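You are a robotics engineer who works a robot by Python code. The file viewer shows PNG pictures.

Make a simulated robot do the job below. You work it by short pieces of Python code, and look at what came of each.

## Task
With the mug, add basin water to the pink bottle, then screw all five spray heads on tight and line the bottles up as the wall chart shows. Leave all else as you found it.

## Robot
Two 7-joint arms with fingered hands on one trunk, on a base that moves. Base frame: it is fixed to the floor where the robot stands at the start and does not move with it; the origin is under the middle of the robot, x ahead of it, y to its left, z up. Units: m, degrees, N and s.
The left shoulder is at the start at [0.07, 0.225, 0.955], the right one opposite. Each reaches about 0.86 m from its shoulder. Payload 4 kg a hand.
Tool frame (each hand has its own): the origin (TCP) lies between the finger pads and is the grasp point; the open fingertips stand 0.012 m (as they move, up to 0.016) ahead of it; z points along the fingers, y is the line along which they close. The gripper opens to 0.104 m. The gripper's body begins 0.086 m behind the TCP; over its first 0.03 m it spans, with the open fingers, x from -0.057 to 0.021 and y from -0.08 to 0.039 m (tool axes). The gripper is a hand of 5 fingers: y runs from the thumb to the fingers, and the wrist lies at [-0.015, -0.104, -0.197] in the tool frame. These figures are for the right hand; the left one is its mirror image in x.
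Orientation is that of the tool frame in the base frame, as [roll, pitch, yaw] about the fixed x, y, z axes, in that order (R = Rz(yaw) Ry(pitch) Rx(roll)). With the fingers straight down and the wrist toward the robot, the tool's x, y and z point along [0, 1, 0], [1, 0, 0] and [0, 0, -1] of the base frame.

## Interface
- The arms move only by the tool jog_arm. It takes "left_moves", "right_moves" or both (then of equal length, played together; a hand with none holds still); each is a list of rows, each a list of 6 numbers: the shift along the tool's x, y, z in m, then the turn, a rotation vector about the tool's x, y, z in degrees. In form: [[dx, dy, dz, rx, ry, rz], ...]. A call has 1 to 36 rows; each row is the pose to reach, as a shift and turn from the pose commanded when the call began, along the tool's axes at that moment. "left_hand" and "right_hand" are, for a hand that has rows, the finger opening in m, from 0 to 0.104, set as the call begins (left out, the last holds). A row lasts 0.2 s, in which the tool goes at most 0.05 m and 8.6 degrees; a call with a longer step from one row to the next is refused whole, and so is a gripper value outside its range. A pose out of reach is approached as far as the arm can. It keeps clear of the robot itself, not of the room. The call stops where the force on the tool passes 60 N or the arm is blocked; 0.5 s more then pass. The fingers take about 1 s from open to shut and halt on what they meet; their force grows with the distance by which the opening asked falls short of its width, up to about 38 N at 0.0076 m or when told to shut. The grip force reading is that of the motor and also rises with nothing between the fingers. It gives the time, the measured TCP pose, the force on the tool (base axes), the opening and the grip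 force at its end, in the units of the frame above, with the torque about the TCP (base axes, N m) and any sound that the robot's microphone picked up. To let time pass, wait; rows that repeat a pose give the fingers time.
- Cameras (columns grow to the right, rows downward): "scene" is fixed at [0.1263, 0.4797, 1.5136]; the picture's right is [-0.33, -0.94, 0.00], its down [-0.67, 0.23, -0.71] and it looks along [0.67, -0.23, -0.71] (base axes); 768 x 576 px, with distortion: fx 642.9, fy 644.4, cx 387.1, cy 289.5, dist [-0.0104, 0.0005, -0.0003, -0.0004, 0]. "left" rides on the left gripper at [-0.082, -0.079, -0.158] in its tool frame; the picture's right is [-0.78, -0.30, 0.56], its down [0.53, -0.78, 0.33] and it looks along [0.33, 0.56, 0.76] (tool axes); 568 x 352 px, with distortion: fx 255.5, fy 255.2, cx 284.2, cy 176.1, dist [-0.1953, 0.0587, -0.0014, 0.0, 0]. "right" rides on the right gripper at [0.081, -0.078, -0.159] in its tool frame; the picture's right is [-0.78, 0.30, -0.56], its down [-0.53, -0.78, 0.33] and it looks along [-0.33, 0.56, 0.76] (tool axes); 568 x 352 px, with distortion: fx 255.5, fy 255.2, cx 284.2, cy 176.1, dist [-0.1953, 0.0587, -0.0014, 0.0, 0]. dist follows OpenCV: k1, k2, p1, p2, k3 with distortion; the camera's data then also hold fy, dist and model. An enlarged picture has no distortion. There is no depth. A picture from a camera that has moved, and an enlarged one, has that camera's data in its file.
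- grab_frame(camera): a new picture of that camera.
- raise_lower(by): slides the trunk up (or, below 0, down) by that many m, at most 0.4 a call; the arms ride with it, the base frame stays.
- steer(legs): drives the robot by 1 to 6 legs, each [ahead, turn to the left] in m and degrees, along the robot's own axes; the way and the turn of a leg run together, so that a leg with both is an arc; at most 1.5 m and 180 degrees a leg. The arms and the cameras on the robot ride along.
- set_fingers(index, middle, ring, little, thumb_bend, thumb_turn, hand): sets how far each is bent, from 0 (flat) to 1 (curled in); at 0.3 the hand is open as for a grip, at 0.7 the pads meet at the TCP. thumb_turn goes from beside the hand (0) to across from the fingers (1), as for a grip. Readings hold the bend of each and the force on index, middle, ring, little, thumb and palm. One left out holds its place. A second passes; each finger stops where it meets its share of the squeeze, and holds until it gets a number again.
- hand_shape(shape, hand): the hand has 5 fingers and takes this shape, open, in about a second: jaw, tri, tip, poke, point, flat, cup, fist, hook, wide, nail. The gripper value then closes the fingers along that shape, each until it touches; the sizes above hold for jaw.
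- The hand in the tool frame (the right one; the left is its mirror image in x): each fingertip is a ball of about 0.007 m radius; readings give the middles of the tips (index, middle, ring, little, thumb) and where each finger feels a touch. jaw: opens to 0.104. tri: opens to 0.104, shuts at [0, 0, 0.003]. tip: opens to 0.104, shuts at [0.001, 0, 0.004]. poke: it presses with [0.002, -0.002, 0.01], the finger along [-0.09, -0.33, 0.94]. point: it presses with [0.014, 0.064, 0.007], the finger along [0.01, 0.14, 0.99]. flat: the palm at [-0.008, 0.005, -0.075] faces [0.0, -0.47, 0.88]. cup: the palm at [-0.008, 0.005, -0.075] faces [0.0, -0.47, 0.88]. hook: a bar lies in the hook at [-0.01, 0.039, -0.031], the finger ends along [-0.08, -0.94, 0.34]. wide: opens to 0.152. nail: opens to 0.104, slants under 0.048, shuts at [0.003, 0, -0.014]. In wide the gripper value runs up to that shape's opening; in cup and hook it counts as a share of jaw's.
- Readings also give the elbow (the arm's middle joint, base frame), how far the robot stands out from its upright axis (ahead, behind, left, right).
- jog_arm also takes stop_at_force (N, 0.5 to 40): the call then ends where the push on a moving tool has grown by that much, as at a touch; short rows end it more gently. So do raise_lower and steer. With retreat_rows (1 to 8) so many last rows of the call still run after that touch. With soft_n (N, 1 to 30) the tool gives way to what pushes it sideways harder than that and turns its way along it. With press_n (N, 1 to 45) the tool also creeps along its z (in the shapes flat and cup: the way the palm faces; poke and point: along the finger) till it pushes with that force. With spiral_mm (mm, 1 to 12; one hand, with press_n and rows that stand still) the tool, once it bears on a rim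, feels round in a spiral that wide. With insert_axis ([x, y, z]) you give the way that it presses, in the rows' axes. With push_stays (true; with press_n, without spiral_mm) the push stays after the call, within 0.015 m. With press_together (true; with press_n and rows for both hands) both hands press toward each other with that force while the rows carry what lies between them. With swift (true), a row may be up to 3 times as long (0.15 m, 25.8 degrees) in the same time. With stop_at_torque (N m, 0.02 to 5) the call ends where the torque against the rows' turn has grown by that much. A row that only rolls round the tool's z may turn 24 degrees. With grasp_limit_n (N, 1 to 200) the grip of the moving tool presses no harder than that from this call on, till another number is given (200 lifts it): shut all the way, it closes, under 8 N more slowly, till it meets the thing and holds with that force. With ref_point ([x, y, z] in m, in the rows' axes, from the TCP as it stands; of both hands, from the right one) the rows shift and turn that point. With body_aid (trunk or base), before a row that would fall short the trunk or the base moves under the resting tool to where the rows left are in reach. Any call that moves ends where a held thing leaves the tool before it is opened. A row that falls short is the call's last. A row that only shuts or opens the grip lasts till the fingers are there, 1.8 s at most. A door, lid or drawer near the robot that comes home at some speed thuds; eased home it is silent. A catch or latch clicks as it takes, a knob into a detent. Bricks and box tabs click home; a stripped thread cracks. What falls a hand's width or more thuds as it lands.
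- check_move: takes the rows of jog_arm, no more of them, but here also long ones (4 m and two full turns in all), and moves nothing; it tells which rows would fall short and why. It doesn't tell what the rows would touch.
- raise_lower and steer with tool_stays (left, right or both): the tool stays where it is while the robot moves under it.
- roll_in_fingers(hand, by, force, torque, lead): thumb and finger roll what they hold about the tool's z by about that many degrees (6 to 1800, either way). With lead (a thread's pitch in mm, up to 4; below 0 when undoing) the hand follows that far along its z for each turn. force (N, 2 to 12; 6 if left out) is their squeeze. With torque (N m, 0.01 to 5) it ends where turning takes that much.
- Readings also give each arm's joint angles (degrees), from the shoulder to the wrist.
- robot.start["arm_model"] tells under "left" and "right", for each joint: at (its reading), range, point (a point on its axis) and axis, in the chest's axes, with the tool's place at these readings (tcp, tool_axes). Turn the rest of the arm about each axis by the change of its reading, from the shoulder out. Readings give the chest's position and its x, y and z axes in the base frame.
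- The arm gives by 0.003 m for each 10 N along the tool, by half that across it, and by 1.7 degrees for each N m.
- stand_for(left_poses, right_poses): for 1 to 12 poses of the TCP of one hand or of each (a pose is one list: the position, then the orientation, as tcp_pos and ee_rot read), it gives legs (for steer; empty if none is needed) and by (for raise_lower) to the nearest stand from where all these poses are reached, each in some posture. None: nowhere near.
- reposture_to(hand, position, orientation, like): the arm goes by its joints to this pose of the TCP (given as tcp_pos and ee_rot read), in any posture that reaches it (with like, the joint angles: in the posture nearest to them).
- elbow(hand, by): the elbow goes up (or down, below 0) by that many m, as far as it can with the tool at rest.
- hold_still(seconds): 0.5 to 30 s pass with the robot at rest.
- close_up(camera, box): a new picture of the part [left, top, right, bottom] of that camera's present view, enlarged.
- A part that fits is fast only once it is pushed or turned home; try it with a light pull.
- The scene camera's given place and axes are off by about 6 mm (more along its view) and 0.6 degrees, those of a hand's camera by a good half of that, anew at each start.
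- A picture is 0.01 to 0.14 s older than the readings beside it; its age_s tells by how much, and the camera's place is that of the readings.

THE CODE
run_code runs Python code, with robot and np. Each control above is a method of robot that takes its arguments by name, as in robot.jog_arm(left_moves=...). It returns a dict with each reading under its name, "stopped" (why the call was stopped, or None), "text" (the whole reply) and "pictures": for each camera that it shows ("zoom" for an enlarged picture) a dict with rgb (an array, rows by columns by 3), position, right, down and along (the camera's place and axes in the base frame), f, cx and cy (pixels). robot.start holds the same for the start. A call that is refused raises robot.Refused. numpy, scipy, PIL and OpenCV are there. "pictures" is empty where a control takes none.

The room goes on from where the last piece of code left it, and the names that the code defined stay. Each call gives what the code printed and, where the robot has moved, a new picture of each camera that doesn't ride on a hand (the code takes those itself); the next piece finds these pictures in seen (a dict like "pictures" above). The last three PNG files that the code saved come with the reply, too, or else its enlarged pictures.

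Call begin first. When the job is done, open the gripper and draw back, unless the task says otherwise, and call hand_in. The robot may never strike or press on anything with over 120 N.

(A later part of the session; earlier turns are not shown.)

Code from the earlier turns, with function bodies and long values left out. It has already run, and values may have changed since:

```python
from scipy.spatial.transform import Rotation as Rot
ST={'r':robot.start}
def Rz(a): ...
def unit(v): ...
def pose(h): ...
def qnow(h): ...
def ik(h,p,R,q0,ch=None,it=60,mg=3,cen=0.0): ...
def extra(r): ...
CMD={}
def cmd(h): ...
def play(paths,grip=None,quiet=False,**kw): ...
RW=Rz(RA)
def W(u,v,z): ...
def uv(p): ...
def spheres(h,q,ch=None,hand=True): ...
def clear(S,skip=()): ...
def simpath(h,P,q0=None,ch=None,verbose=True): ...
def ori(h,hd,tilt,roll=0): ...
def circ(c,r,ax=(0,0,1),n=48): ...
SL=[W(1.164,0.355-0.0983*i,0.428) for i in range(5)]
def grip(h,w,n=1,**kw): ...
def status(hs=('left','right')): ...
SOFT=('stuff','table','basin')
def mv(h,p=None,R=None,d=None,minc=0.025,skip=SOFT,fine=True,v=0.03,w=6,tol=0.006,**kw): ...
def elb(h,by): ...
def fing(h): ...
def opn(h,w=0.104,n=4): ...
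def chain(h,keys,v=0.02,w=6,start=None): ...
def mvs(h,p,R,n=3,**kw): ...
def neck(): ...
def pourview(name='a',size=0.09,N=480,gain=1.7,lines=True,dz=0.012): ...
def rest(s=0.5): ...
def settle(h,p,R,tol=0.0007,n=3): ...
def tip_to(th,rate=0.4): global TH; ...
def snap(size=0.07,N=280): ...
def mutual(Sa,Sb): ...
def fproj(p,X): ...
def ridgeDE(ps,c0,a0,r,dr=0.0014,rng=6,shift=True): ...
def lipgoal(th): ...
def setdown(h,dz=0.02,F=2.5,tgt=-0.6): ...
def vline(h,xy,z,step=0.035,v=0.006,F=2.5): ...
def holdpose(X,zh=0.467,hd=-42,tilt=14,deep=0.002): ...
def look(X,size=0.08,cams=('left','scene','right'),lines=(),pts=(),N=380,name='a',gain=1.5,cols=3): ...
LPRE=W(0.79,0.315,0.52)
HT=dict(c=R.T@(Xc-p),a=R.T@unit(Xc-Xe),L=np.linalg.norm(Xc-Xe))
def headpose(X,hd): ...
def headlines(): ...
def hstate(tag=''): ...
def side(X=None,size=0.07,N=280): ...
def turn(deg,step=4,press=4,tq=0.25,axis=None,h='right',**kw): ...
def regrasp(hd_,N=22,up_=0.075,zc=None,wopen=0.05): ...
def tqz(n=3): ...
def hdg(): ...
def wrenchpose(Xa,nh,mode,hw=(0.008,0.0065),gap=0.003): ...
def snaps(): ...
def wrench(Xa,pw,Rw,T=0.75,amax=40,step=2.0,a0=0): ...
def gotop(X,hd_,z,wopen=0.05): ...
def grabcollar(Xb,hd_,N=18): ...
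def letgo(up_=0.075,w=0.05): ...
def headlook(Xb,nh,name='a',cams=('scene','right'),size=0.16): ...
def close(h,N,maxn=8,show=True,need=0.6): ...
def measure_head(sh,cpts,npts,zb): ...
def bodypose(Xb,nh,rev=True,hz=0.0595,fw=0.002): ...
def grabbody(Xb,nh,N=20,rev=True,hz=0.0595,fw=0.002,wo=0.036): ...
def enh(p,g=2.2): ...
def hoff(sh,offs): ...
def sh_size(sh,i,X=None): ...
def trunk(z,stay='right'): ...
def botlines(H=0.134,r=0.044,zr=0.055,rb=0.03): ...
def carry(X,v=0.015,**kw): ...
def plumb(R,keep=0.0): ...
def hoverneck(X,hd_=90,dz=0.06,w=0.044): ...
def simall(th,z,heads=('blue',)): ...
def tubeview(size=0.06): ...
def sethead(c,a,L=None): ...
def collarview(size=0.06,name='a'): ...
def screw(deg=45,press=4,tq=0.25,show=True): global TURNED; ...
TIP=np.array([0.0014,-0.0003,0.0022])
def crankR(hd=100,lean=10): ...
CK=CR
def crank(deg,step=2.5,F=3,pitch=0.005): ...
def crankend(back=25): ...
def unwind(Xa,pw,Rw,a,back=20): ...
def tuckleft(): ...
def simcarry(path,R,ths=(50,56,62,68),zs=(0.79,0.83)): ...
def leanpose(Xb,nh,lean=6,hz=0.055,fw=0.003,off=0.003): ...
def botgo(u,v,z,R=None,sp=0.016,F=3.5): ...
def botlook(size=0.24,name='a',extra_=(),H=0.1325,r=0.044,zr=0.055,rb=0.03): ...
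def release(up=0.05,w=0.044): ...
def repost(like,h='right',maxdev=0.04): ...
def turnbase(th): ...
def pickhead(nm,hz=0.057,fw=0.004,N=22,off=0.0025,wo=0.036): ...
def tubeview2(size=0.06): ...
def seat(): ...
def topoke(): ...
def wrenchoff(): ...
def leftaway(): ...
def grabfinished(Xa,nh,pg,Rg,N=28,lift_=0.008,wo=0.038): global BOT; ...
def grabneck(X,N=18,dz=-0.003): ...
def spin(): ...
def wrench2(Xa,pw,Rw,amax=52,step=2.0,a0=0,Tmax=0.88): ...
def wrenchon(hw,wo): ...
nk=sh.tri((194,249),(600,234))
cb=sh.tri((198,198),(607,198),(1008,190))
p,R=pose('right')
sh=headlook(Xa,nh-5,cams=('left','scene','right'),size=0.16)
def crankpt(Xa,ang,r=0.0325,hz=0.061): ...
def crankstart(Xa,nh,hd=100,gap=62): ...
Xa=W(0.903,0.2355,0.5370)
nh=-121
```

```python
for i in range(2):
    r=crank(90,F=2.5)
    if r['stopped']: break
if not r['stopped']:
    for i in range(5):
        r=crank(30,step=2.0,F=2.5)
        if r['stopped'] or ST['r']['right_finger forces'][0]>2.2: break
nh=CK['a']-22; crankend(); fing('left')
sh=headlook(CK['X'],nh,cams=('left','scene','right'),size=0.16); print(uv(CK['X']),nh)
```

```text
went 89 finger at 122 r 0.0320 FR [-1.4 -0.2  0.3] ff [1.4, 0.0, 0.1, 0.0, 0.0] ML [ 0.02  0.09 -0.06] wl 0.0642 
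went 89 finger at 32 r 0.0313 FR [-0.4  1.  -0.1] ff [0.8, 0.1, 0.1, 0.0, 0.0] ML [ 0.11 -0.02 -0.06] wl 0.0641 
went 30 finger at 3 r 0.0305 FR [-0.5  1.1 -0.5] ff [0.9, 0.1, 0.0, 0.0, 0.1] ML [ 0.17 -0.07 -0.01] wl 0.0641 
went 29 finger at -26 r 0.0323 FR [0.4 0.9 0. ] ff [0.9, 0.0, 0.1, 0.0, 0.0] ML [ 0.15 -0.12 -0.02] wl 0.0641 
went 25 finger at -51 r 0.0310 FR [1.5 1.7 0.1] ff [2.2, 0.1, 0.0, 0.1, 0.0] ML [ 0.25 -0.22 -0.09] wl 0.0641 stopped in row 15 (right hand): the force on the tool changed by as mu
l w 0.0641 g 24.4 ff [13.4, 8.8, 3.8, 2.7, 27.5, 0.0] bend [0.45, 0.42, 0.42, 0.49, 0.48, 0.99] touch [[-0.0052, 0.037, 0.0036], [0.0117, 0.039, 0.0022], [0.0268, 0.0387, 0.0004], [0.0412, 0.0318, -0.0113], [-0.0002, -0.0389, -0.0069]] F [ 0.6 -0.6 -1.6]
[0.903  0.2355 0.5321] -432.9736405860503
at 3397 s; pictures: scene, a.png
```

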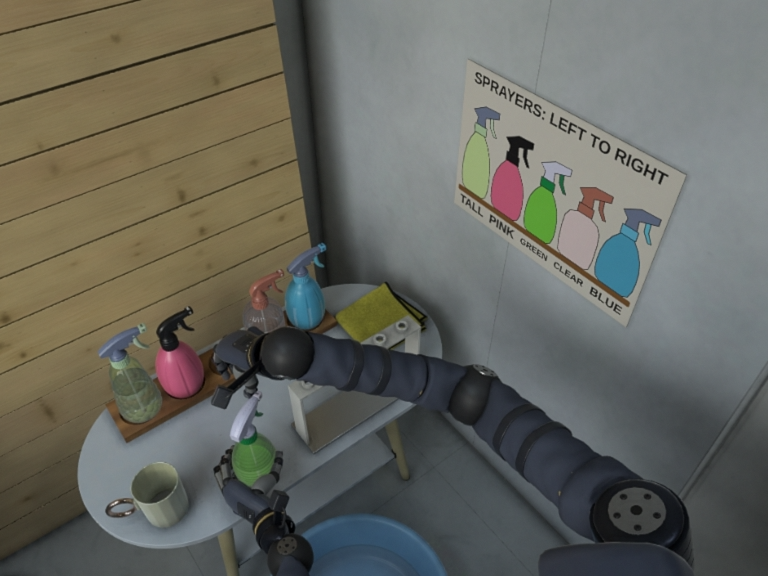

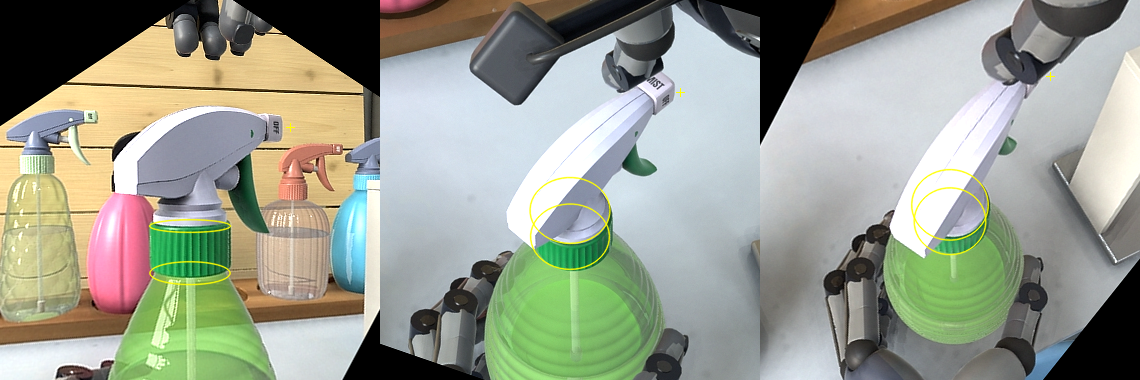

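```python
c3=sh.tri((191,268),(575,236),(953,218))
Xa,nh=measure_head(sh,[(575,236),(953,218)],[(655,84)],0.5325)
def wrenchpose(Xa,nh,mode,hw=(0.008,0.0065),gap=0.003):
    n=RW@Rz(nh)[:,0]; t=Rz(-90)@n; T=np.array(ST['r']['right_fingertips']); vt=T[2]-T[4]
    F=Xa+0.029*n-(hw[1]+0.007+gap)*t+[0,0,0.060]; B=Xa-0.009*n+(hw[0]+0.007+gap)*t+[0,0,0.050]
    Tw,Rw=(F,B) if mode=='A' else (B,F); vw=Rw-Tw
    phi=np.degrees(np.arctan2(*uv(vw)[1::-1]))+np.degrees(np.arctan2(vt[1],vt[0])); R=ori('right',phi,90)
    k=np.cross(unit(R@vt),unit(vw)); R=Rot.from_rotvec(k).as_matrix()@R
    p=(Tw+Rw)/2-R@(T[2]+T[4])/2; print('wrench heading %.0f'%(phi%360),'need %.4f have %.4f'%(np.linalg.norm(vw),np.linalg.norm(vt)),'lean %.1f'%np.degrees(np.linalg.norm(k)))
    return p,R
elb('right',0.04)
pw,Rw=wrenchon((0.0125,0.0095),0.0365); close('left',34)
shb=headlook(Xa,nh,cams=('left','scene','right'),size=0.16,name='b')
a=wrench2(Xa,pw,Rw,amax=56); status(('right',))
sh=headlook(Xa,nh,cams=('left','scene','right'),size=0.16)
```

```text
tri uv [0.9021 0.2341 0.5336] err mm [0.9 0.9 0.5]
axis [0.9026 0.2335 0.5325] [array([0.9021, 0.2333]), array([0.903 , 0.2336])] nozzle -62 0.0463
elbow right [ 0.6627 -0.0784  0.7159] [76, 36, -59, 85, 38, -82, 52] 
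wrench heading 103 need 0.0575 have 0.0587 lean 6.1
r w 0.0366 g 0.0 ff [0.0, 0.0, 0.0, 0.0, 0.1, 0.0] bend [0.56, 0.56, 0.56, 0.56, 0.56, 1.0] touch None F [-0.3 -0.   0.2]
l w 0.0639 g 28.0 ff [15.7, 8.7, 3.9, 3.5, 29.7, 0.0] bend [0.45, 0.42, 0.42, 0.49, 0.49, 0.99] touch [[-0.0048, 0.0366, 0.0031], [0.0114, 0.0387, 0.0021], [0.0269, 0.0389, -0.0017], [0.041, 0.0325, -0.0124], [0.0001, -0.0398, -0.006]] F [0.2 0.8 0.8]
l w 0.061 g 33.7 ff [20.0, 11.0, 5.0, 3.7, 36.7, 0.0] bend [0.45, 0.42, 0.42, 0.49, 0.52, 0.99] touch [[-0.005, 0.0367, 0.0029], [0.0116, 0.0402, 0.0015], [0.0267, 0.0401, -0.001], [0.0415, 0.0328, -0.0116], [-0.001, -0.0371, -0.0068]] F [ 0.1 -0.   0.8]
2 T -0.01 [0.1, 0.1, 0.1, 0.0, 0.0] F [ 0.1 -0.  -0.4] wl 0.061  
4 T 0.03 [0.0, 0.1, 0.0, 0.0, 0.0] F [-0.7 -0.3 -0.3] wl 0.061  
6 T -0.01 [0.0, 0.0, 0.0, 0.0, 0.1] F [-1.4 -0.5 -0.3] wl 0.061  
8 T -0.01 [0.0, 0.0, 0.0, 0.0, 0.0] F [-0.1  0.1  0.3] wl 0.061  
10 T -0.01 [0.0, 0.0, 0.2, 0.1, 0.1] F [0.1 0.7 0.1] wl 0.061  
12 T 0.01 [0.0, 0.1, 0.4, 0.3, 0.1] F [ 0.   0.4 -0.4] wl 0.061  
14 T 0.00 [0.0, 0.0, 0.8, 0.0, 0.0] F [0.9 0.4 0.4] wl 0.061  
16 T 0.04 [0.0, 0.0, 1.1, 0.0, 0.0] F [0.7 0.2 0.2] wl 0.061  
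18 T 0.08 [0.0, 0.0, 2.0, 0.2, 0.3] F [ 2.1  1.  -0.4] wl 0.061  
20 T 0.05 [0.1, 0.1, 0.8, 0.7, 0.5] F [0.5 0.4 1.1] wl 0.061  
22 T 0.08 [0.1, 0.1, 1.5, 0.0, 1.0] F [ 0.1  1.  -0.1] wl 0.061  
24 T 0.09 [0.0, 0.1, 1.9, 0.6, 1.5] F [1.4 0.2 0.1] wl 0.061  
26 T 0.13 [0.1, 0.3, 2.0, 0.8, 1.7] F [ 0.1 -0.3  1.7] wl 0.0614  
28 T 0.11 [0.1, 0.8, 1.6, 0.2, 1.8] F [-0.9  1.1  0.3] wl 0.0613  
30 T 0.16 [0.1, 0.9, 2.4, 0.4, 2.8] F [1.3 0.3 0.2] wl 0.0612  
32 T 0.16 [0.0, 1.4, 2.1, 0.0, 3.0] F [1.1 1.7 1.4] wl 0.0612  
34 T 0.18 [0.1, 1.5, 2.6, 0.1, 3.6] F [0.9 1.1 0.8] wl 0.0612  
36 T 0.23 [0.0, 1.7, 2.4, 0.1, 3.7] F [-0.7  1.   1.6] wl 0.0612  
38 T 0.24 [0.0, 1.7, 2.8, 0.1, 4.3] F [1.5 0.5 1.1] wl 0.0612  
40 T 0.23 [0.0, 2.1, 3.2, 0.0, 4.1] F [0.6 1.6 1.3] wl 0.0612  
42 T 0.29 [0.0, 2.0, 3.5, 0.0, 4.8] F [0.5 1.  0.7] wl 0.0612  
44 T 0.28 [0.1, 2.5, 3.1, 0.0, 4.4] F [0.2 1.7 1.4] wl 0.0612  
46 T 0.31 [0.0, 2.6, 3.8, 0.1, 5.1] F [0.6 1.1 1.6] wl 0.0612  
48 T 0.31 [0.0, 3.1, 3.2, 0.0, 4.8] F [1.2 1.3 1.1] wl 0.0612  
50 T 0.35 [0.0, 3.5, 3.1, 0.1, 5.4] F [2.  1.2 1.8] wl 0.0612  
52 T 0.39 [0.1, 3.4, 3.5, 0.1, 6.1] F [0.9 1.1 0.6] wl 0.0612  
54 T 0.39 [0.0, 3.9, 3.4, 0.0, 6.4] F [0.1 0.8 2.3] wl 0.0612  
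56 T 0.42 [0.0, 3.8, 3.7, 0.0, 6.7] F [0.1 0.4 1.7] wl 0.0612  
r uv [0.9065 0.2357 0.5888] q [78, 13, -64, 59, 24, -113, 91] clr (0.261, 'wall', 0) F [0.1 0.4 1.7] M [-0.02  0.06  0.43] w 0.0295 g 1.0
at 3468 s; pictures: scene, b.png, a.png
```

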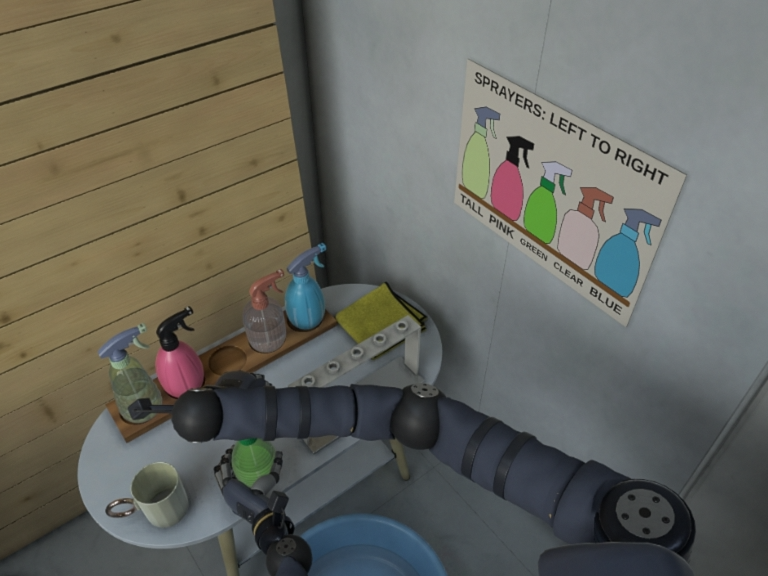

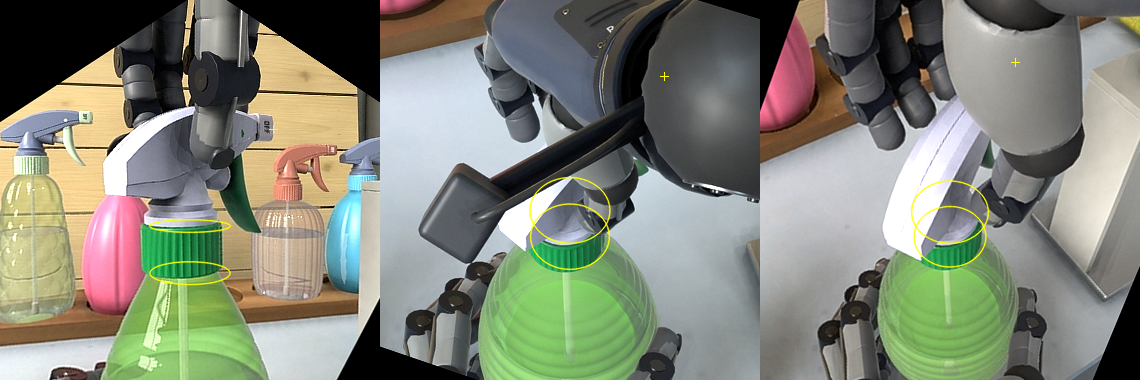

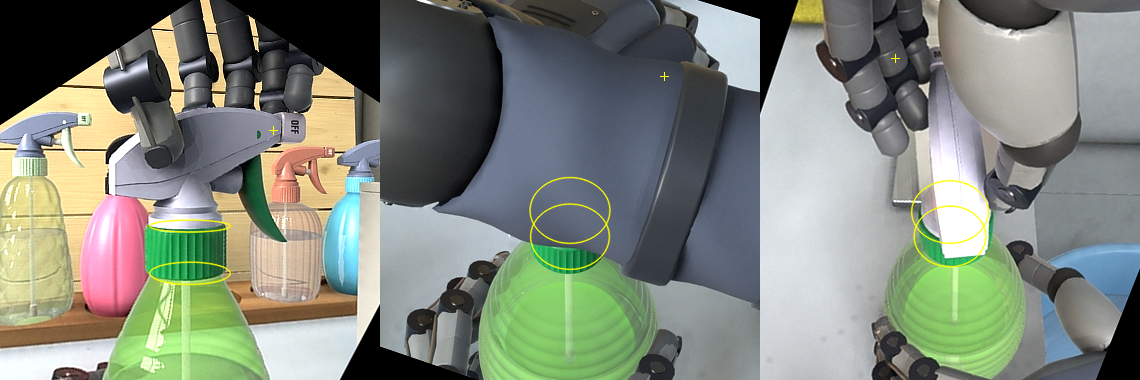

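```python
CMD.pop('left',None); pl,Rl=pose('left'); ax=np.r_[Xa[:2],pl[2]]; Tp=0.42
for b_ in np.arange(1.5,21,1.5):
    k=(ax+Rz(b_)@(pl-ax),Rz(b_)@Rl); q,e=ik('left',*k,qnow('left'),mg=0.5); cl=clear(spheres('left',q),SOFT)
    if e>0.002 or cl[0]<0.04: print('reach ends',e,cl); break
    r=play({'left':[k]*2},quiet=True); t=tqz(2); T=(t[0]-t[1])/2; rr=ST['r']
    snd=[s for s in r['text'].split('\n') if 'sound' in s or 'crack' in s or 'click' in s]
    print(b_,'T %.2f'%T,rr['right_finger forces'][:5],uv(rr['right_force']).round(1),rr['left_gripper_width'],snd,r['stopped'],qnow('left').round())
    if T>0.8 or snd or r['stopped'] or np.linalg.norm(rr['right_force'])>7: break
sh=headlook(Xa,nh,cams=('left','scene','right'),size=0.16)
```

```text
1.5 T 0.41 [0.1, 3.5, 3.8, 0.0, 6.9] [1.  1.5 1.6] 0.0611 [] None [ 48. -10. -68.  47. -46. -26. 172.]
3.0 T 0.42 [0.0, 3.4, 3.9, 0.0, 7.0] [-0.   1.2  0.9] 0.0611 [] None [ 47. -10. -68.  46. -46. -28. 172.]
4.5 T 0.42 [0.0, 3.4, 3.9, 0.1, 6.9] [0.8 0.8 0.8] 0.0611 [] None [ 47. -11. -68.  46. -47. -30. 172.]
6.0 T 0.40 [0.0, 3.6, 4.0, 0.1, 6.7] [0.1 0.2 0.8] 0.0611 [] None [ 47. -12. -68.  46. -47. -31. 172.]
7.5 T 0.47 [0.1, 4.3, 4.2, 0.0, 7.4] [0.1 1.  1.7] 0.0612 [] None [ 46. -13. -67.  46. -48. -33. 172.]
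9.0 T 0.51 [0.0, 4.6, 4.9, 0.1, 7.7] [1.8 0.9 1.2] 0.0612 [] None [ 46. -14. -67.  45. -48. -34. 173.]
10.5 T 0.55 [0.0, 4.6, 5.3, 0.0, 8.4] [0.7 0.2 0.6] 0.0612 [] None [ 46. -14. -67.  44. -49. -36. 173.]
12.0 T 0.56 [0.1, 4.6, 5.4, 0.1, 8.3] [ 1.5 -0.1  1.4] 0.061 [] None [ 46. -14. -67.  44. -49. -36. 173.]
13.5 T 0.55 [0.0, 4.5, 5.3, 0.0, 8.5] [ 0.8 -0.7  1. ] 0.061 [] None [ 46. -14. -67.  44. -49. -36. 173.]
15.0 T 0.56 [0.0, 4.4, 5.2, 0.1, 8.5] [0.9 0.4 1.5] 0.061 [] None [ 46. -14. -67.  44. -48. -36. 173.]
16.5 T 0.54 [0.0, 4.4, 5.1, 0.0, 8.4] [0.1 0.1 1.7] 0.061 [] None [ 46. -14. -67.  44. -48. -36. 173.]
18.0 T 0.54 [0.1, 4.4, 5.1, 0.1, 8.4] [0.9 0.  1.5] 0.061 [] None [ 46. -14. -67.  44. -48. -36. 173.]
19.5 T 0.54 [0.0, 4.5, 5.1, 0.0, 8.5] [1.4 0.5 2.1] 0.061 [] None [ 46. -14. -67.  44. -48. -36. 173.]
at 3494 s; pictures: scene, a.png
```

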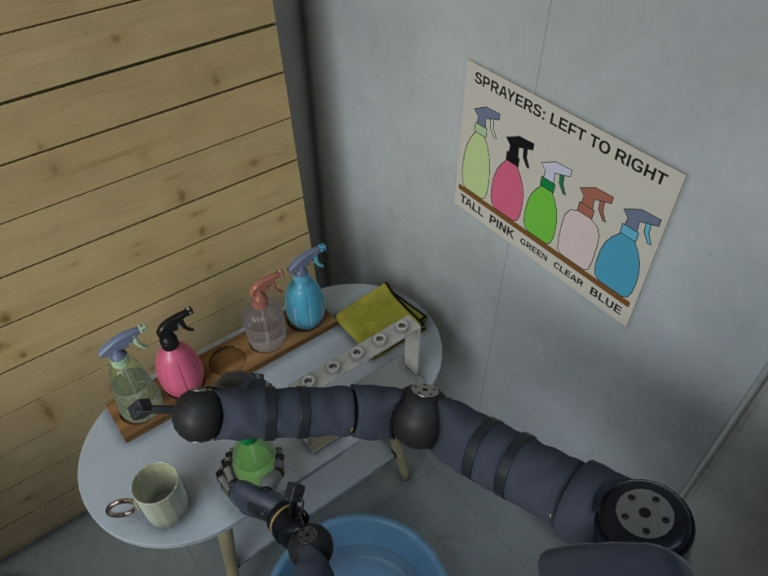

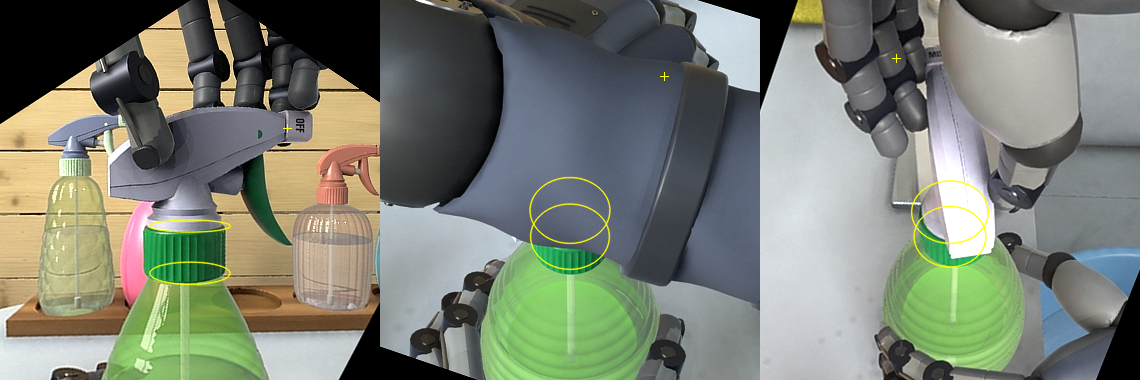

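```python
print(extra(r)); status()
unwind(Xa,pw,Rw,a,26); wrenchoff(); CMD.pop('left',None); status(); fing('left')
nh=-80; sh=headlook(Xa,nh,cams=('left','scene','right'),size=0.16)
```

```text
left_touch: [[-0.0051, 0.0368, 0.0016], [0.0107, 0.0383, 0.002], [0.0273, 0.0408, -0.0001], [0.0411, 0.0339, -0.0123], [0.0004, -0.0378, -0.0056]] | right_touch: [-, [-0.0134, 0.0195, 0.0037], [-0.0297, 0.0383, 0.0007], -, [-0.0054, -0.023, 0.0029]] | left joints allow a turn about the tool's z of: [0.0, 0.0]
l uv [0.908  0.2302 0.4599] q [46, -14, -67, 44, -48, -36, 173] clr (0.2, 'shelf', 6) F [-1.2  0.1 -0.4] M [ 0.13 -0.12 -0.53] w 0.061 g 34.2
r uv [0.9066 0.2358 0.5888] q [78, 13, -64, 59, 24, -113, 91] clr (0.261, 'wall', 0) F [1.4 0.5 2.1] M [-0.09  0.06  0.55] w 0.0298 g 0.8
[-0.015  0.01 ]
r w 0.0357 g 0.0 ff [0.0, 0.1, 0.6, 0.7, 0.0, 0.0] bend [0.56, 0.56, 0.55, 0.56, 0.56, 1.0] touch [None, None, [-0.0299, 0.0208, 0.0], [-0.0426, 0.0259, -0.0065], None] F [0.2 0.2 0.7]
l uv [0.9085 0.2304 0.4601] q [46, -15, -66, 44, -48, -37, 172] clr (0.202, 'shelf', 0) F [-0.5  0.4 -1. ] M [-0.02 -0.   -0.03] w 0.0607 g 33.9
r uv [0.914  0.233  0.6585] q [79, 32, -55, 78, 49, -86, 37] clr (0.218, 'wall', 6) F [-0.2  0.8  1.1] M [-0.02 -0.    0.01] w 0.0432 g 0.1
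l w 0.0607 g 33.9 ff [18.2, 11.1, 5.6, 2.6, 35.6, 0.1] bend [0.45, 0.42, 0.42, 0.48, 0.52, 0.99] touch [[-0.006, 0.037, 0.0018], [0.012, 0.0397, 0.0026], [0.0276, 0.0398, -0.0004], [0.0408, 0.0336, -0.0117], [-0.0004, -0.0377, -0.0063]] F [-0.5  0.4 -1. ]
at 3512 s; pictures: scene, a.png
```

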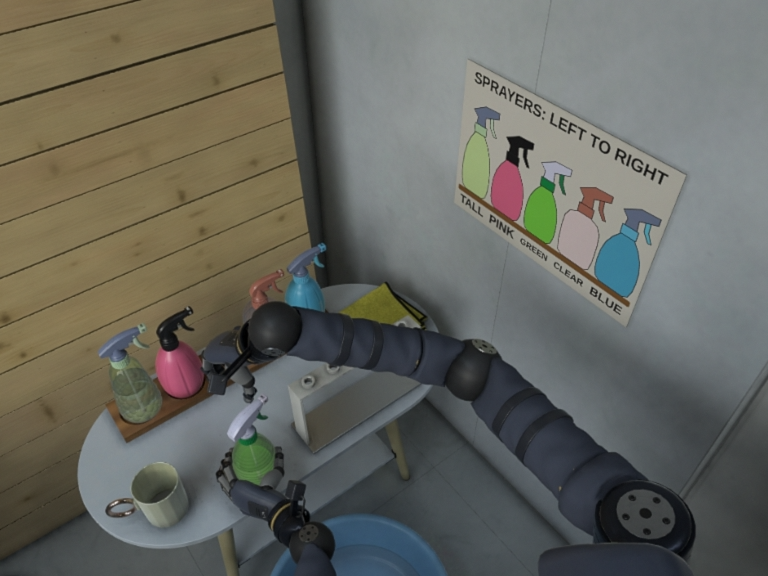

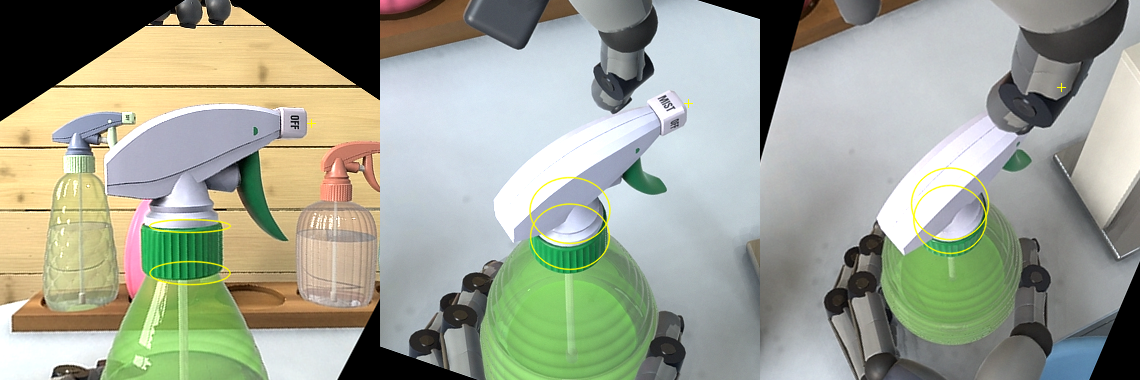

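```python
Xa,nh=measure_head(sh,[(570,240),(951,220)],[(666,103)],0.5320); nh0=nh
pw,Rw=wrenchon((0.0115,0.008),0.033); close('left',36)
a=wrench2(Xa,pw,Rw,amax=46,Tmax=0.76); status(('right',))
sh=headlook(Xa,nh,cams=('left','scene','right'),size=0.16)
```

```text
axis [0.9012 0.2334 0.532 ] [array([0.9008, 0.2337]), array([0.9016, 0.2332])] nozzle -75 0.0465
wrench heading 92 need 0.0557 have 0.0562 lean 6.9
r w 0.0326 g 0.1 ff [0.0, 0.1, 0.0, 0.0, 0.1, 0.0] bend [0.58, 0.57, 0.57, 0.57, 0.58, 1.0] touch None F [-0.1 -0.4 -0.2]
l w 0.0618 g 28.2 ff [16.0, 8.9, 4.0, 2.2, 30.3, 0.1] bend [0.45, 0.42, 0.42, 0.48, 0.51, 0.99] touch [[-0.0056, 0.037, 0.0017], [0.0116, 0.0391, 0.003], [0.0261, 0.0393, -0.0009], [0.0411, 0.0339, -0.0123], [0.0002, -0.0382, -0.0058]] F [ 0.2 -0.2  0.6]
l w 0.0609 g 35.8 ff [19.4, 9.6, 5.0, 3.2, 36.6, 0.1] bend [0.45, 0.42, 0.42, 0.48, 0.51, 0.99] touch [[-0.0057, 0.0373, 0.0025], [0.0118, 0.0395, 0.0028], [0.0274, 0.0393, -0.0012], [0.041, 0.0344, -0.0121], [0.0008, -0.0373, -0.0058]] F [-0.   0.3 -0.2]
2 T 0.01 [0.0, 0.0, 0.0, 0.2, 0.0] F [ 1.1 -0.9  0.1] wl 0.0601  
4 T 0.01 [0.1, 0.0, 0.0, 0.0, 0.1] F [0.6 0.6 0.8] wl 0.0596  
6 T 0.02 [0.1, 0.0, 0.0, 0.1, 0.1] F [0.1 0.3 0.7] wl 0.0593  
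8 T -0.00 [0.1, 0.1, 0.0, 0.0, 0.0] F [-0.1  0.7  0.4] wl 0.0592  
10 T -0.01 [0.0, 0.0, 0.0, 0.0, 0.1] F [-0.2  0.5 -1.3] wl 0.0592  
12 T 0.00 [0.0, 0.0, 0.0, 0.0, 0.0] F [ 0.2  0.5 -0.4] wl 0.0591  
14 T 0.01 [0.1, 0.0, 0.0, 0.0, 0.0] F [ 0.4 -0.5 -0.1] wl 0.0591  
16 T 0.02 [0.1, 0.0, 0.7, 0.0, 0.3] F [ 0.7  0.5 -0.8] wl 0.0591  
18 T 0.04 [0.0, 0.1, 1.0, 0.2, 0.6] F [ 0.4 -0.7 -1.1] wl 0.0591  
20 T 0.07 [0.0, 0.1, 1.1, 0.2, 1.5] F [-0.8  0.2  0. ] wl 0.0594  
22 T 0.11 [0.0, 0.0, 1.9, 0.3, 2.0] F [0.3 0.3 1. ] wl 0.0594  
24 T 0.16 [0.0, 0.0, 2.0, 0.5, 2.2] F [0.4 0.4 0.9] wl 0.0594  
26 T 0.16 [0.0, 0.1, 1.9, 0.1, 2.1] F [-0.2  0.1  0.9] wl 0.0591  
28 T 0.15 [0.1, 0.3, 2.3, 0.0, 2.5] F [ 0.4 -0.3  0.8] wl 0.0594  
30 T 0.15 [0.0, 1.2, 1.6, 0.0, 2.6] F [-0.2  0.9  0.3] wl 0.0594  
32 T 0.24 [0.0, 1.5, 2.4, 0.0, 3.5] F [ 0.6 -0.1 -0.3] wl 0.0594  
34 T 0.24 [0.0, 1.9, 2.6, 0.1, 3.8] F [ 0.5  0.  -0.2] wl 0.0594  
36 T 0.27 [0.0, 2.3, 2.8, 0.0, 4.4] F [ 0.1 -0.4  0.4] wl 0.0594  
38 T 0.33 [0.0, 2.9, 3.2, 0.0, 4.8] F [1.4 0.6 0.4] wl 0.0589  
40 T 0.34 [0.1, 3.0, 3.7, 0.0, 5.6] F [0.8 1.3 0. ] wl 0.0589  
42 T 0.42 [0.1, 3.9, 3.8, 0.1, 6.3] F [0.8 0.2 1.4] wl 0.0592  
44 T 0.49 [0.0, 4.4, 4.6, 0.0, 7.3] F [1.5 1.8 1. ] wl 0.0589  
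46 T 0.56 [0.0, 4.3, 5.7, 0.0, 8.1] F [1.6 1.4 1.6] wl 0.0589  
r uv [0.9057 0.2389 0.5872] q [77, 12, -63, 58, 22, -114, 90] clr (0.26, 'wall', 0) F [1.6 1.4 1.6] M [-0.05  0.03  0.6 ] w 0.0319 g 0.5
at 3573 s; pictures: scene, a.png
```

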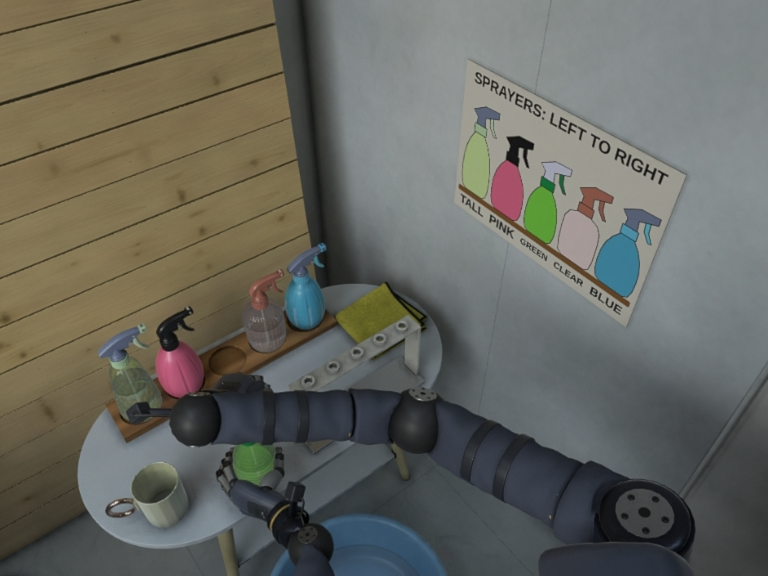

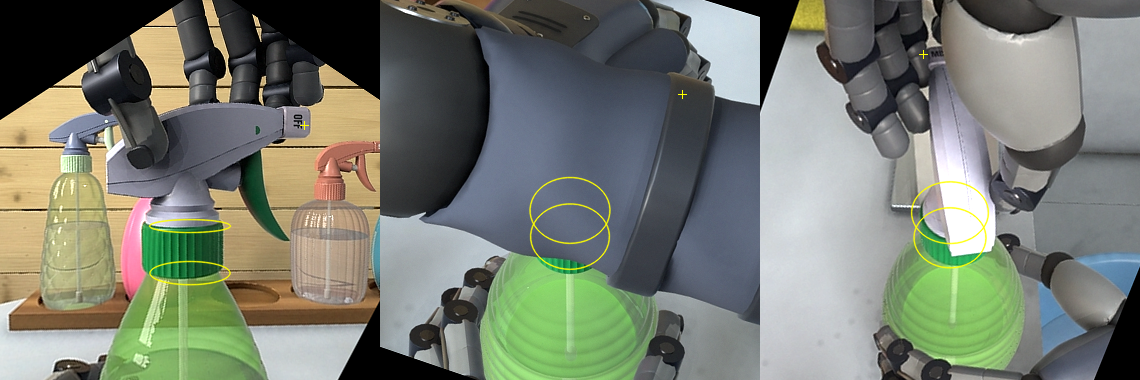

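```python
for w_ in (0.029,0.025,0.021):
    r=grip('right',w_,4,grasp_limit_n=16); t=tqz(2); T=(t[0]-t[1])/2; rr=ST['r']
    snd=[s for s in r['text'].split('\n') if 'sound' in s or 'crack' in s or 'click' in s]
    print(w_,'T %.2f'%T,rr['right_finger forces'][:5],uv(rr['right_force']).round(1),rr['right_gripper_width'],snd)
    if T>0.7 or snd: break
sh=headlook(Xa,nh,cams=('left','scene','right'),size=0.16)
```

```text
0.029 T 0.84 [0.0, 7.3, 8.6, 0.0, 15.0] [-0.2  0.4  0.4] 0.0316 []
at 3580 s; pictures: scene, a.png
```

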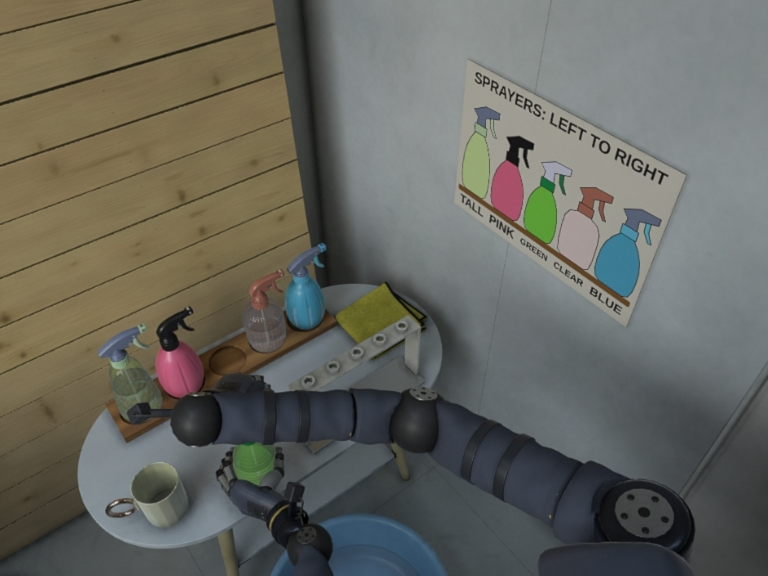

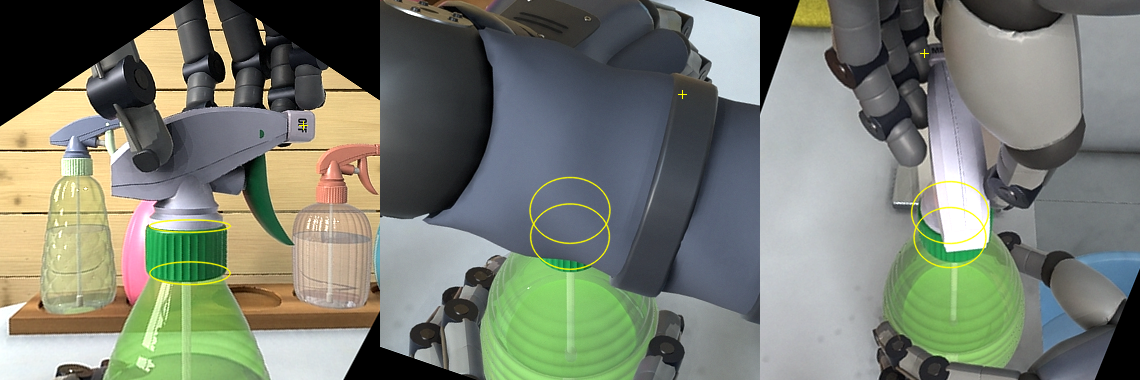

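```python
opn('right',0.040,3); print(tqz(2)); unwind(Xa,pw,Rw,a,26); wrenchoff(); status()
sh=headlook(Xa,nh,cams=('left','scene','right'),size=0.16)
```

```text
[ 0.15  -0.155]
[0.   0.02]
r w 0.0415 g 0.1 ff [0.1, 0.0, 0.0, 0.1, 0.1, 0.1] bend [0.55, 0.55, 0.55, 0.55, 0.53, 1.0] touch None F [ 0.2 -0.7  0.9]
l uv [0.9075 0.2298 0.4601] q [46, -15, -67, 44, -48, -36, 173] clr (0.201, 'shelf', 0) F [ 0.2 -0.5  0.4] M [ 0.02 -0.05  0.  ] w 0.0593 g 36.3
r uv [0.9131 0.2339 0.6589] q [78, 32, -54, 78, 48, -87, 37] clr (0.222, 'wall', 6) F [-0.3 -0.3 -0.3] M [0.   0.   0.01] w 0.0449 g 0.0
at 3599 s; pictures: scene, a.png
```

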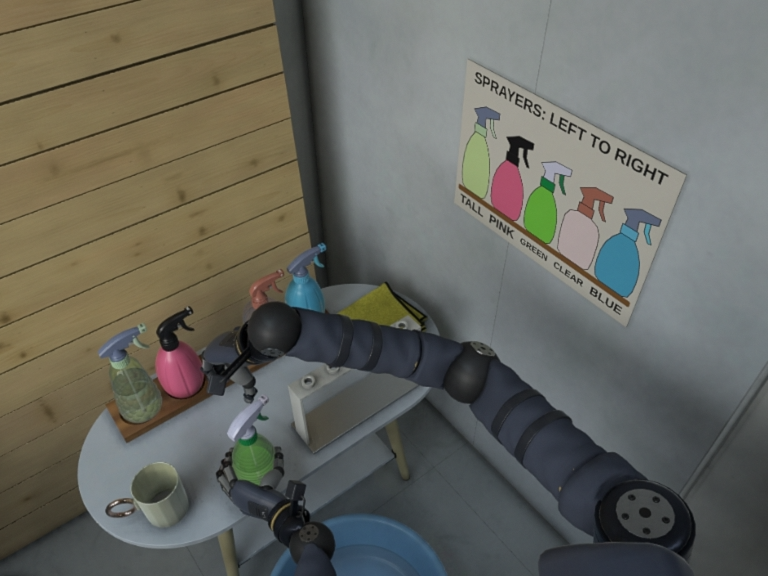

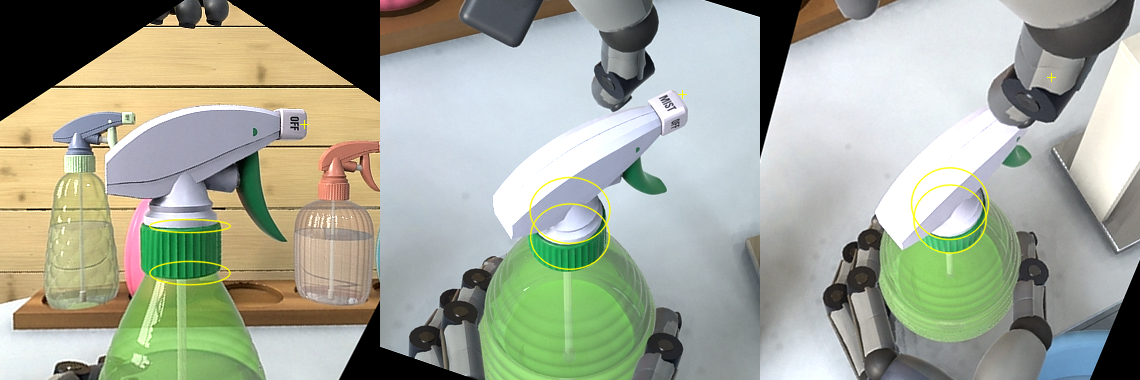

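```python
CMD.pop('left',None); opn('left',0.085,3); opn('left',0.104,3); rest(); CMD.pop('left',None); status(('left',))
pl,Rl=pose('left'); print('heading',np.degrees(np.arctan2(*uv(Rl[:,2])[1::-1])))
pb2,Rb2=holdpose(np.r_[Xa[:2],0],zh=0.460,deep=0.003)
r=mv('left',pb2,Rb2,v=0.004,w=2,stop_at_force=2.5,fine=False); assert not r['stopped']
settle('left',pb2,Rb2,tol=0.0015,n=3); pl,Rl=pose('left'); print('heading',np.degrees(np.arctan2(*uv(Rl[:,2])[1::-1]))); status(('left',)); fing('left')
sh=look(Xa-[0,0,0.05],0.2,cams=('scene','right'),N=420)
```

```text
l uv [0.9074 0.229  0.4582] q [46, -15, -66, 44, -48, -36, 173] clr (0.201, 'shelf', 0) F [ 0.4 -0.  -0.5] M [-0.03 -0.01  0.03] w 0.1016 g 0.0
heading -31.905627968885177
heading -42.031057271809466
l uv [0.9023 0.2312 0.4605] q [48, -8, -70, 49, -42, -26, 172] clr (0.167, 'shelf', 6) F [-0.3  0.8  0.4] M [-0.02  0.01 -0.04] w 0.1016 g 0.1
l w 0.1016 g 0.1 ff [0.0, 0.1, 0.0, 0.0, 0.0, 0.1] bend [0.31, 0.3, 0.29, 0.3, 0.3, 0.97] touch None F [-0.3  0.8  0.4]
at 3611 s; pictures: scene, a.png
```

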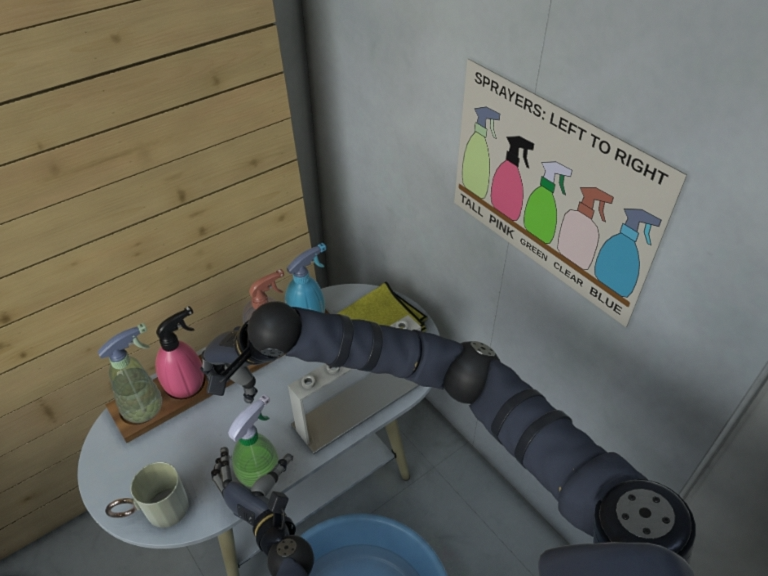

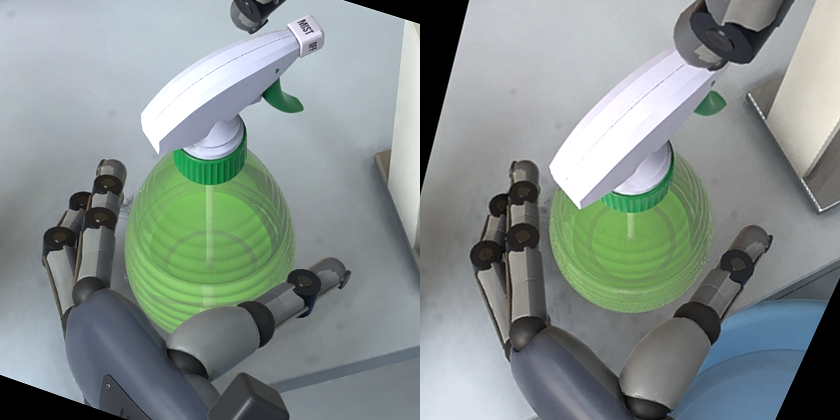

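```python
p,R=cmd('left'); r=mv('left',p-0.075*R[:,2],R,v=0.008,stop_at_force=2.5,fine=False); assert not r['stopped']
elb('left',-0.06); mv('left',LPRE,R,fine=False); elb('left',-0.05); tuckleft(); elb('left',-0.03)
trunk(0.815); turnbase(67); status()
sh=headlook(Xa,nh,cams=('scene','right'),size=0.16,name='b'); Xg=Xa.copy(); shg=sh
mv('right',W(1.0,0.18,0.69),ori('right',90,90),fine=False); rest()
sh=look(W(1.164,0.18,0.55),0.26,cams=('scene','right'),N=600,cols=2,pts=[W(1.164,0.194,0.617),W(1.164,0.205,0.56)],lines=[circ(SL[2],0.04),circ(SL[1]+[0,0,0.1215],0.017),circ(SL[3]+[0,0,0.111],0.017)])
```

```text
elbow left [0.3341 0.4047 0.4895] [26, -7, -36, 73, -17, -22, 109] 
elbow left [0.2871 0.449  0.4692] [20, 3, -37, 95, -7, -33, 103] left hand out of reach, approached as far as the arm can: row 1
elbow left [0.2141 0.4094 0.4444] [5, 1, -32, 108, 25, -52, 63] left hand out of reach, approached as far as the arm can: row 1
l uv [0.6138 0.1916 0.4348] q [10, 10, -44, 110, 30, -54, 73] clr (0.131, 'shelf', 6) F [-0.5  0.2 -0.1] M [-0.02 -0.02  0.  ] w 0.1016 g 0.1
elbow left [0.2088 0.4412 0.4452] [7, 7, -40, 110, 29, -56, 67] left hand out of reach, approached as far as the arm can: row 1
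turnbase 5.716521898583884e-05 (0.179, 'wall', 6) (0.094, 'shelf', 16) [ 50. 119. -60. 111.  75. -53.  55.]
None [ 0.1924  0.1612 65.2694  0.8145]
l uv [0.4838 0.467  0.4754] q [6, 6, -40, 111, 29, -57, 67] clr (0.098, 'shelf', 16) F [-0.5 -0.7 -0.7] M [0.01 0.02 0.  ] w 0.1016 g 0.0
r uv [0.9138 0.2106 0.6599] q [51, 119, -61, 111, 75, -54, 55] clr (0.186, 'wall', 6) F [ 1.4 -0.7 -0.4] M [ 0.02 -0.04  0.02] w 0.0449 g 0.1
at 3639 s; pictures: scene, b.png, a.png
```

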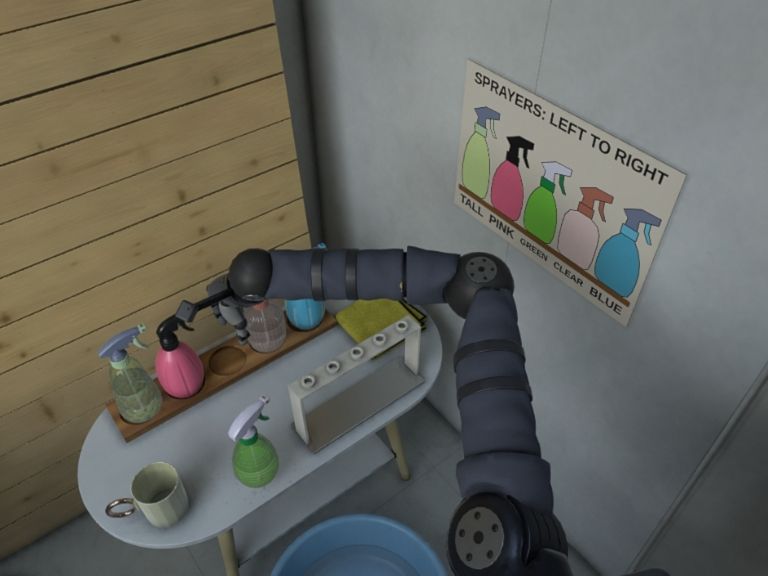

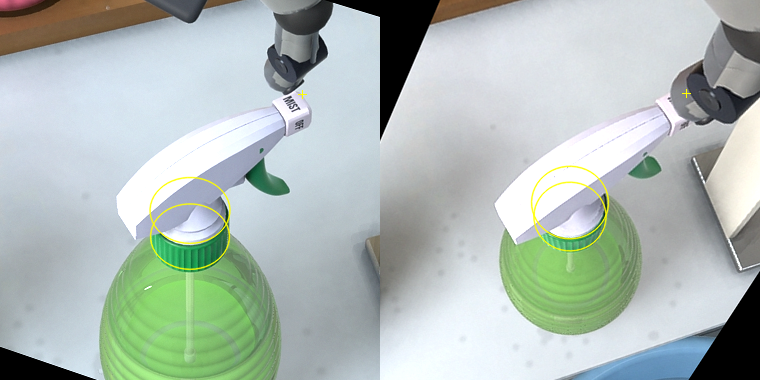

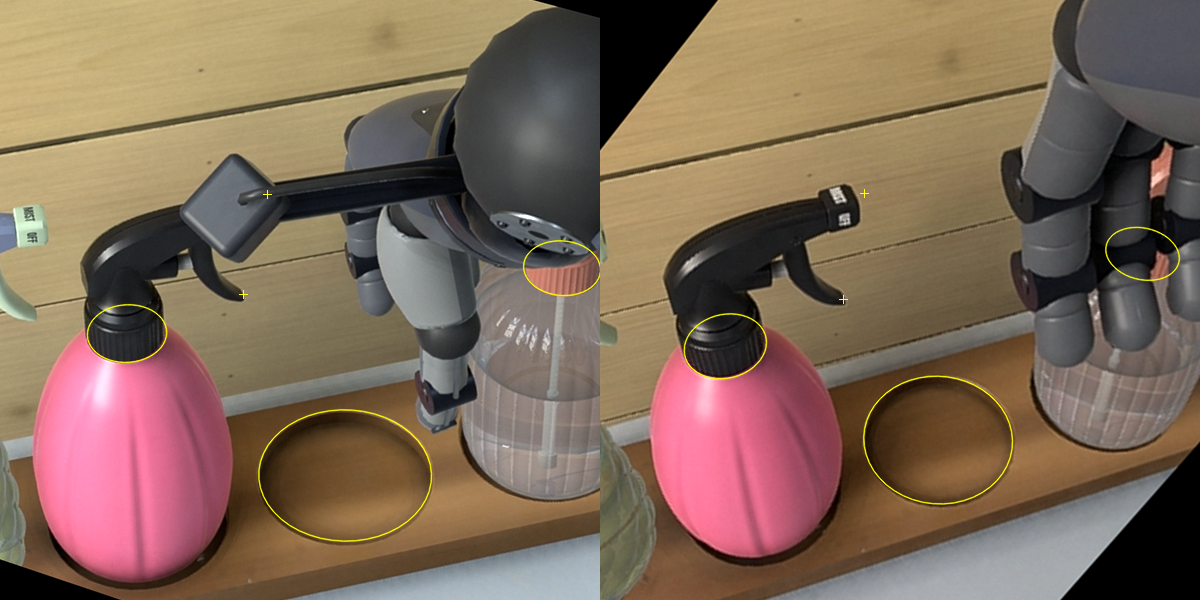

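```python
Xa,nh=measure_head(shg,[(190,240),(571,218)],[(292,105)],0.5320)
pg,Rg=leanpose(Xa,nh,lean=6,hz=0.054,fw=0.002,off=0.001)
Rc=Rz(-87-nh)@Rg; path=[W(1.0,0.215,0.595),W(1.05,0.155,0.62),W(1.166,0.155,0.62),W(1.166,0.155,0.595)]
P=chain('right',[(pg+[0,0,0.07],Rg),(pg,Rg)]+[(x,Rc) for x in path]); Q,me,w=simpath('right',P); print(Q[::3].round()); assert me<0.002
mv('right',pg+[0,0,0.08],Rg,fine=False,grip=0.044)
grabfinished(Xa,nh,pg,Rg,N=26,wo=0.044)
kw=dict(H=0.127,r=0.041,zr=0.045,rb=0.028); sh=botlook(**kw)
```

```text
axis [0.8994 0.2335 0.532 ] [array([0.8991, 0.2338]), array([0.8998, 0.2332])] nozzle -77 0.0481
sim right err 0.0002 clear (0.002, 'stuff', 16, 12) margin 25 q [ 53.  78. -42.  39.  51. -55.  25.]
[[ 47. 112. -51.  94.  72. -65.  59.]
 [ 46. 114. -53. 106.  66. -65.  66.]
 [ 44. 114. -53. 117.  58. -68.  72.]
 [ 43. 112. -56. 119.  53. -66.  77.]
 [ 41. 110. -62. 118.  46. -63.  83.]
 [ 41. 107. -60. 109.  49. -63.  79.]
 [ 41. 102. -57.  98.  52. -64.  73.]
 [ 41. 103. -57.  93.  54. -62.  69.]
 [ 42. 105. -58.  86.  59. -57.  61.]
 [ 42. 102. -55.  78.  61. -56.  54.]
 [ 45.  90. -47.  59.  58. -57.  39.]
 [ 57.  78. -41.  39.  49. -58.  23.]]
r w 0.0086 g 25.8 ff [16.2, 6.5, 3.6, 0.1, 27.0, 0.0] bend [0.65, 0.66, 0.68, 0.7, 0.65, 1.0] touch [[0.0095, 0.0087, 0.0042], [-0.0094, 0.0072, 0.0028], [-0.026, 0.0061, -0.0005], None, [0.0009, -0.0106, 0.0036]] F [ 0.5 -0.6 -0.3]
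[ 0.0509 -0.0376 -3.48  ] [-0.0442 -0.0067  0.02  ]
r w 0.0077 g 26.0 ff [14.6, 6.1, 4.8, 0.0, 25.2, 0.0] bend [0.67, 0.68, 0.69, 0.7, 0.64, 1.0] touch [[0.0043, 0.0078, 0.0027], [-0.0115, 0.0052, 0.0033], [-0.0257, 0.0052, 0.0], None, [-0.0022, -0.012, 0.0031]] F [ 0.5 -0.2 -3.1]
at 3660 s; pictures: scene, a.png
```

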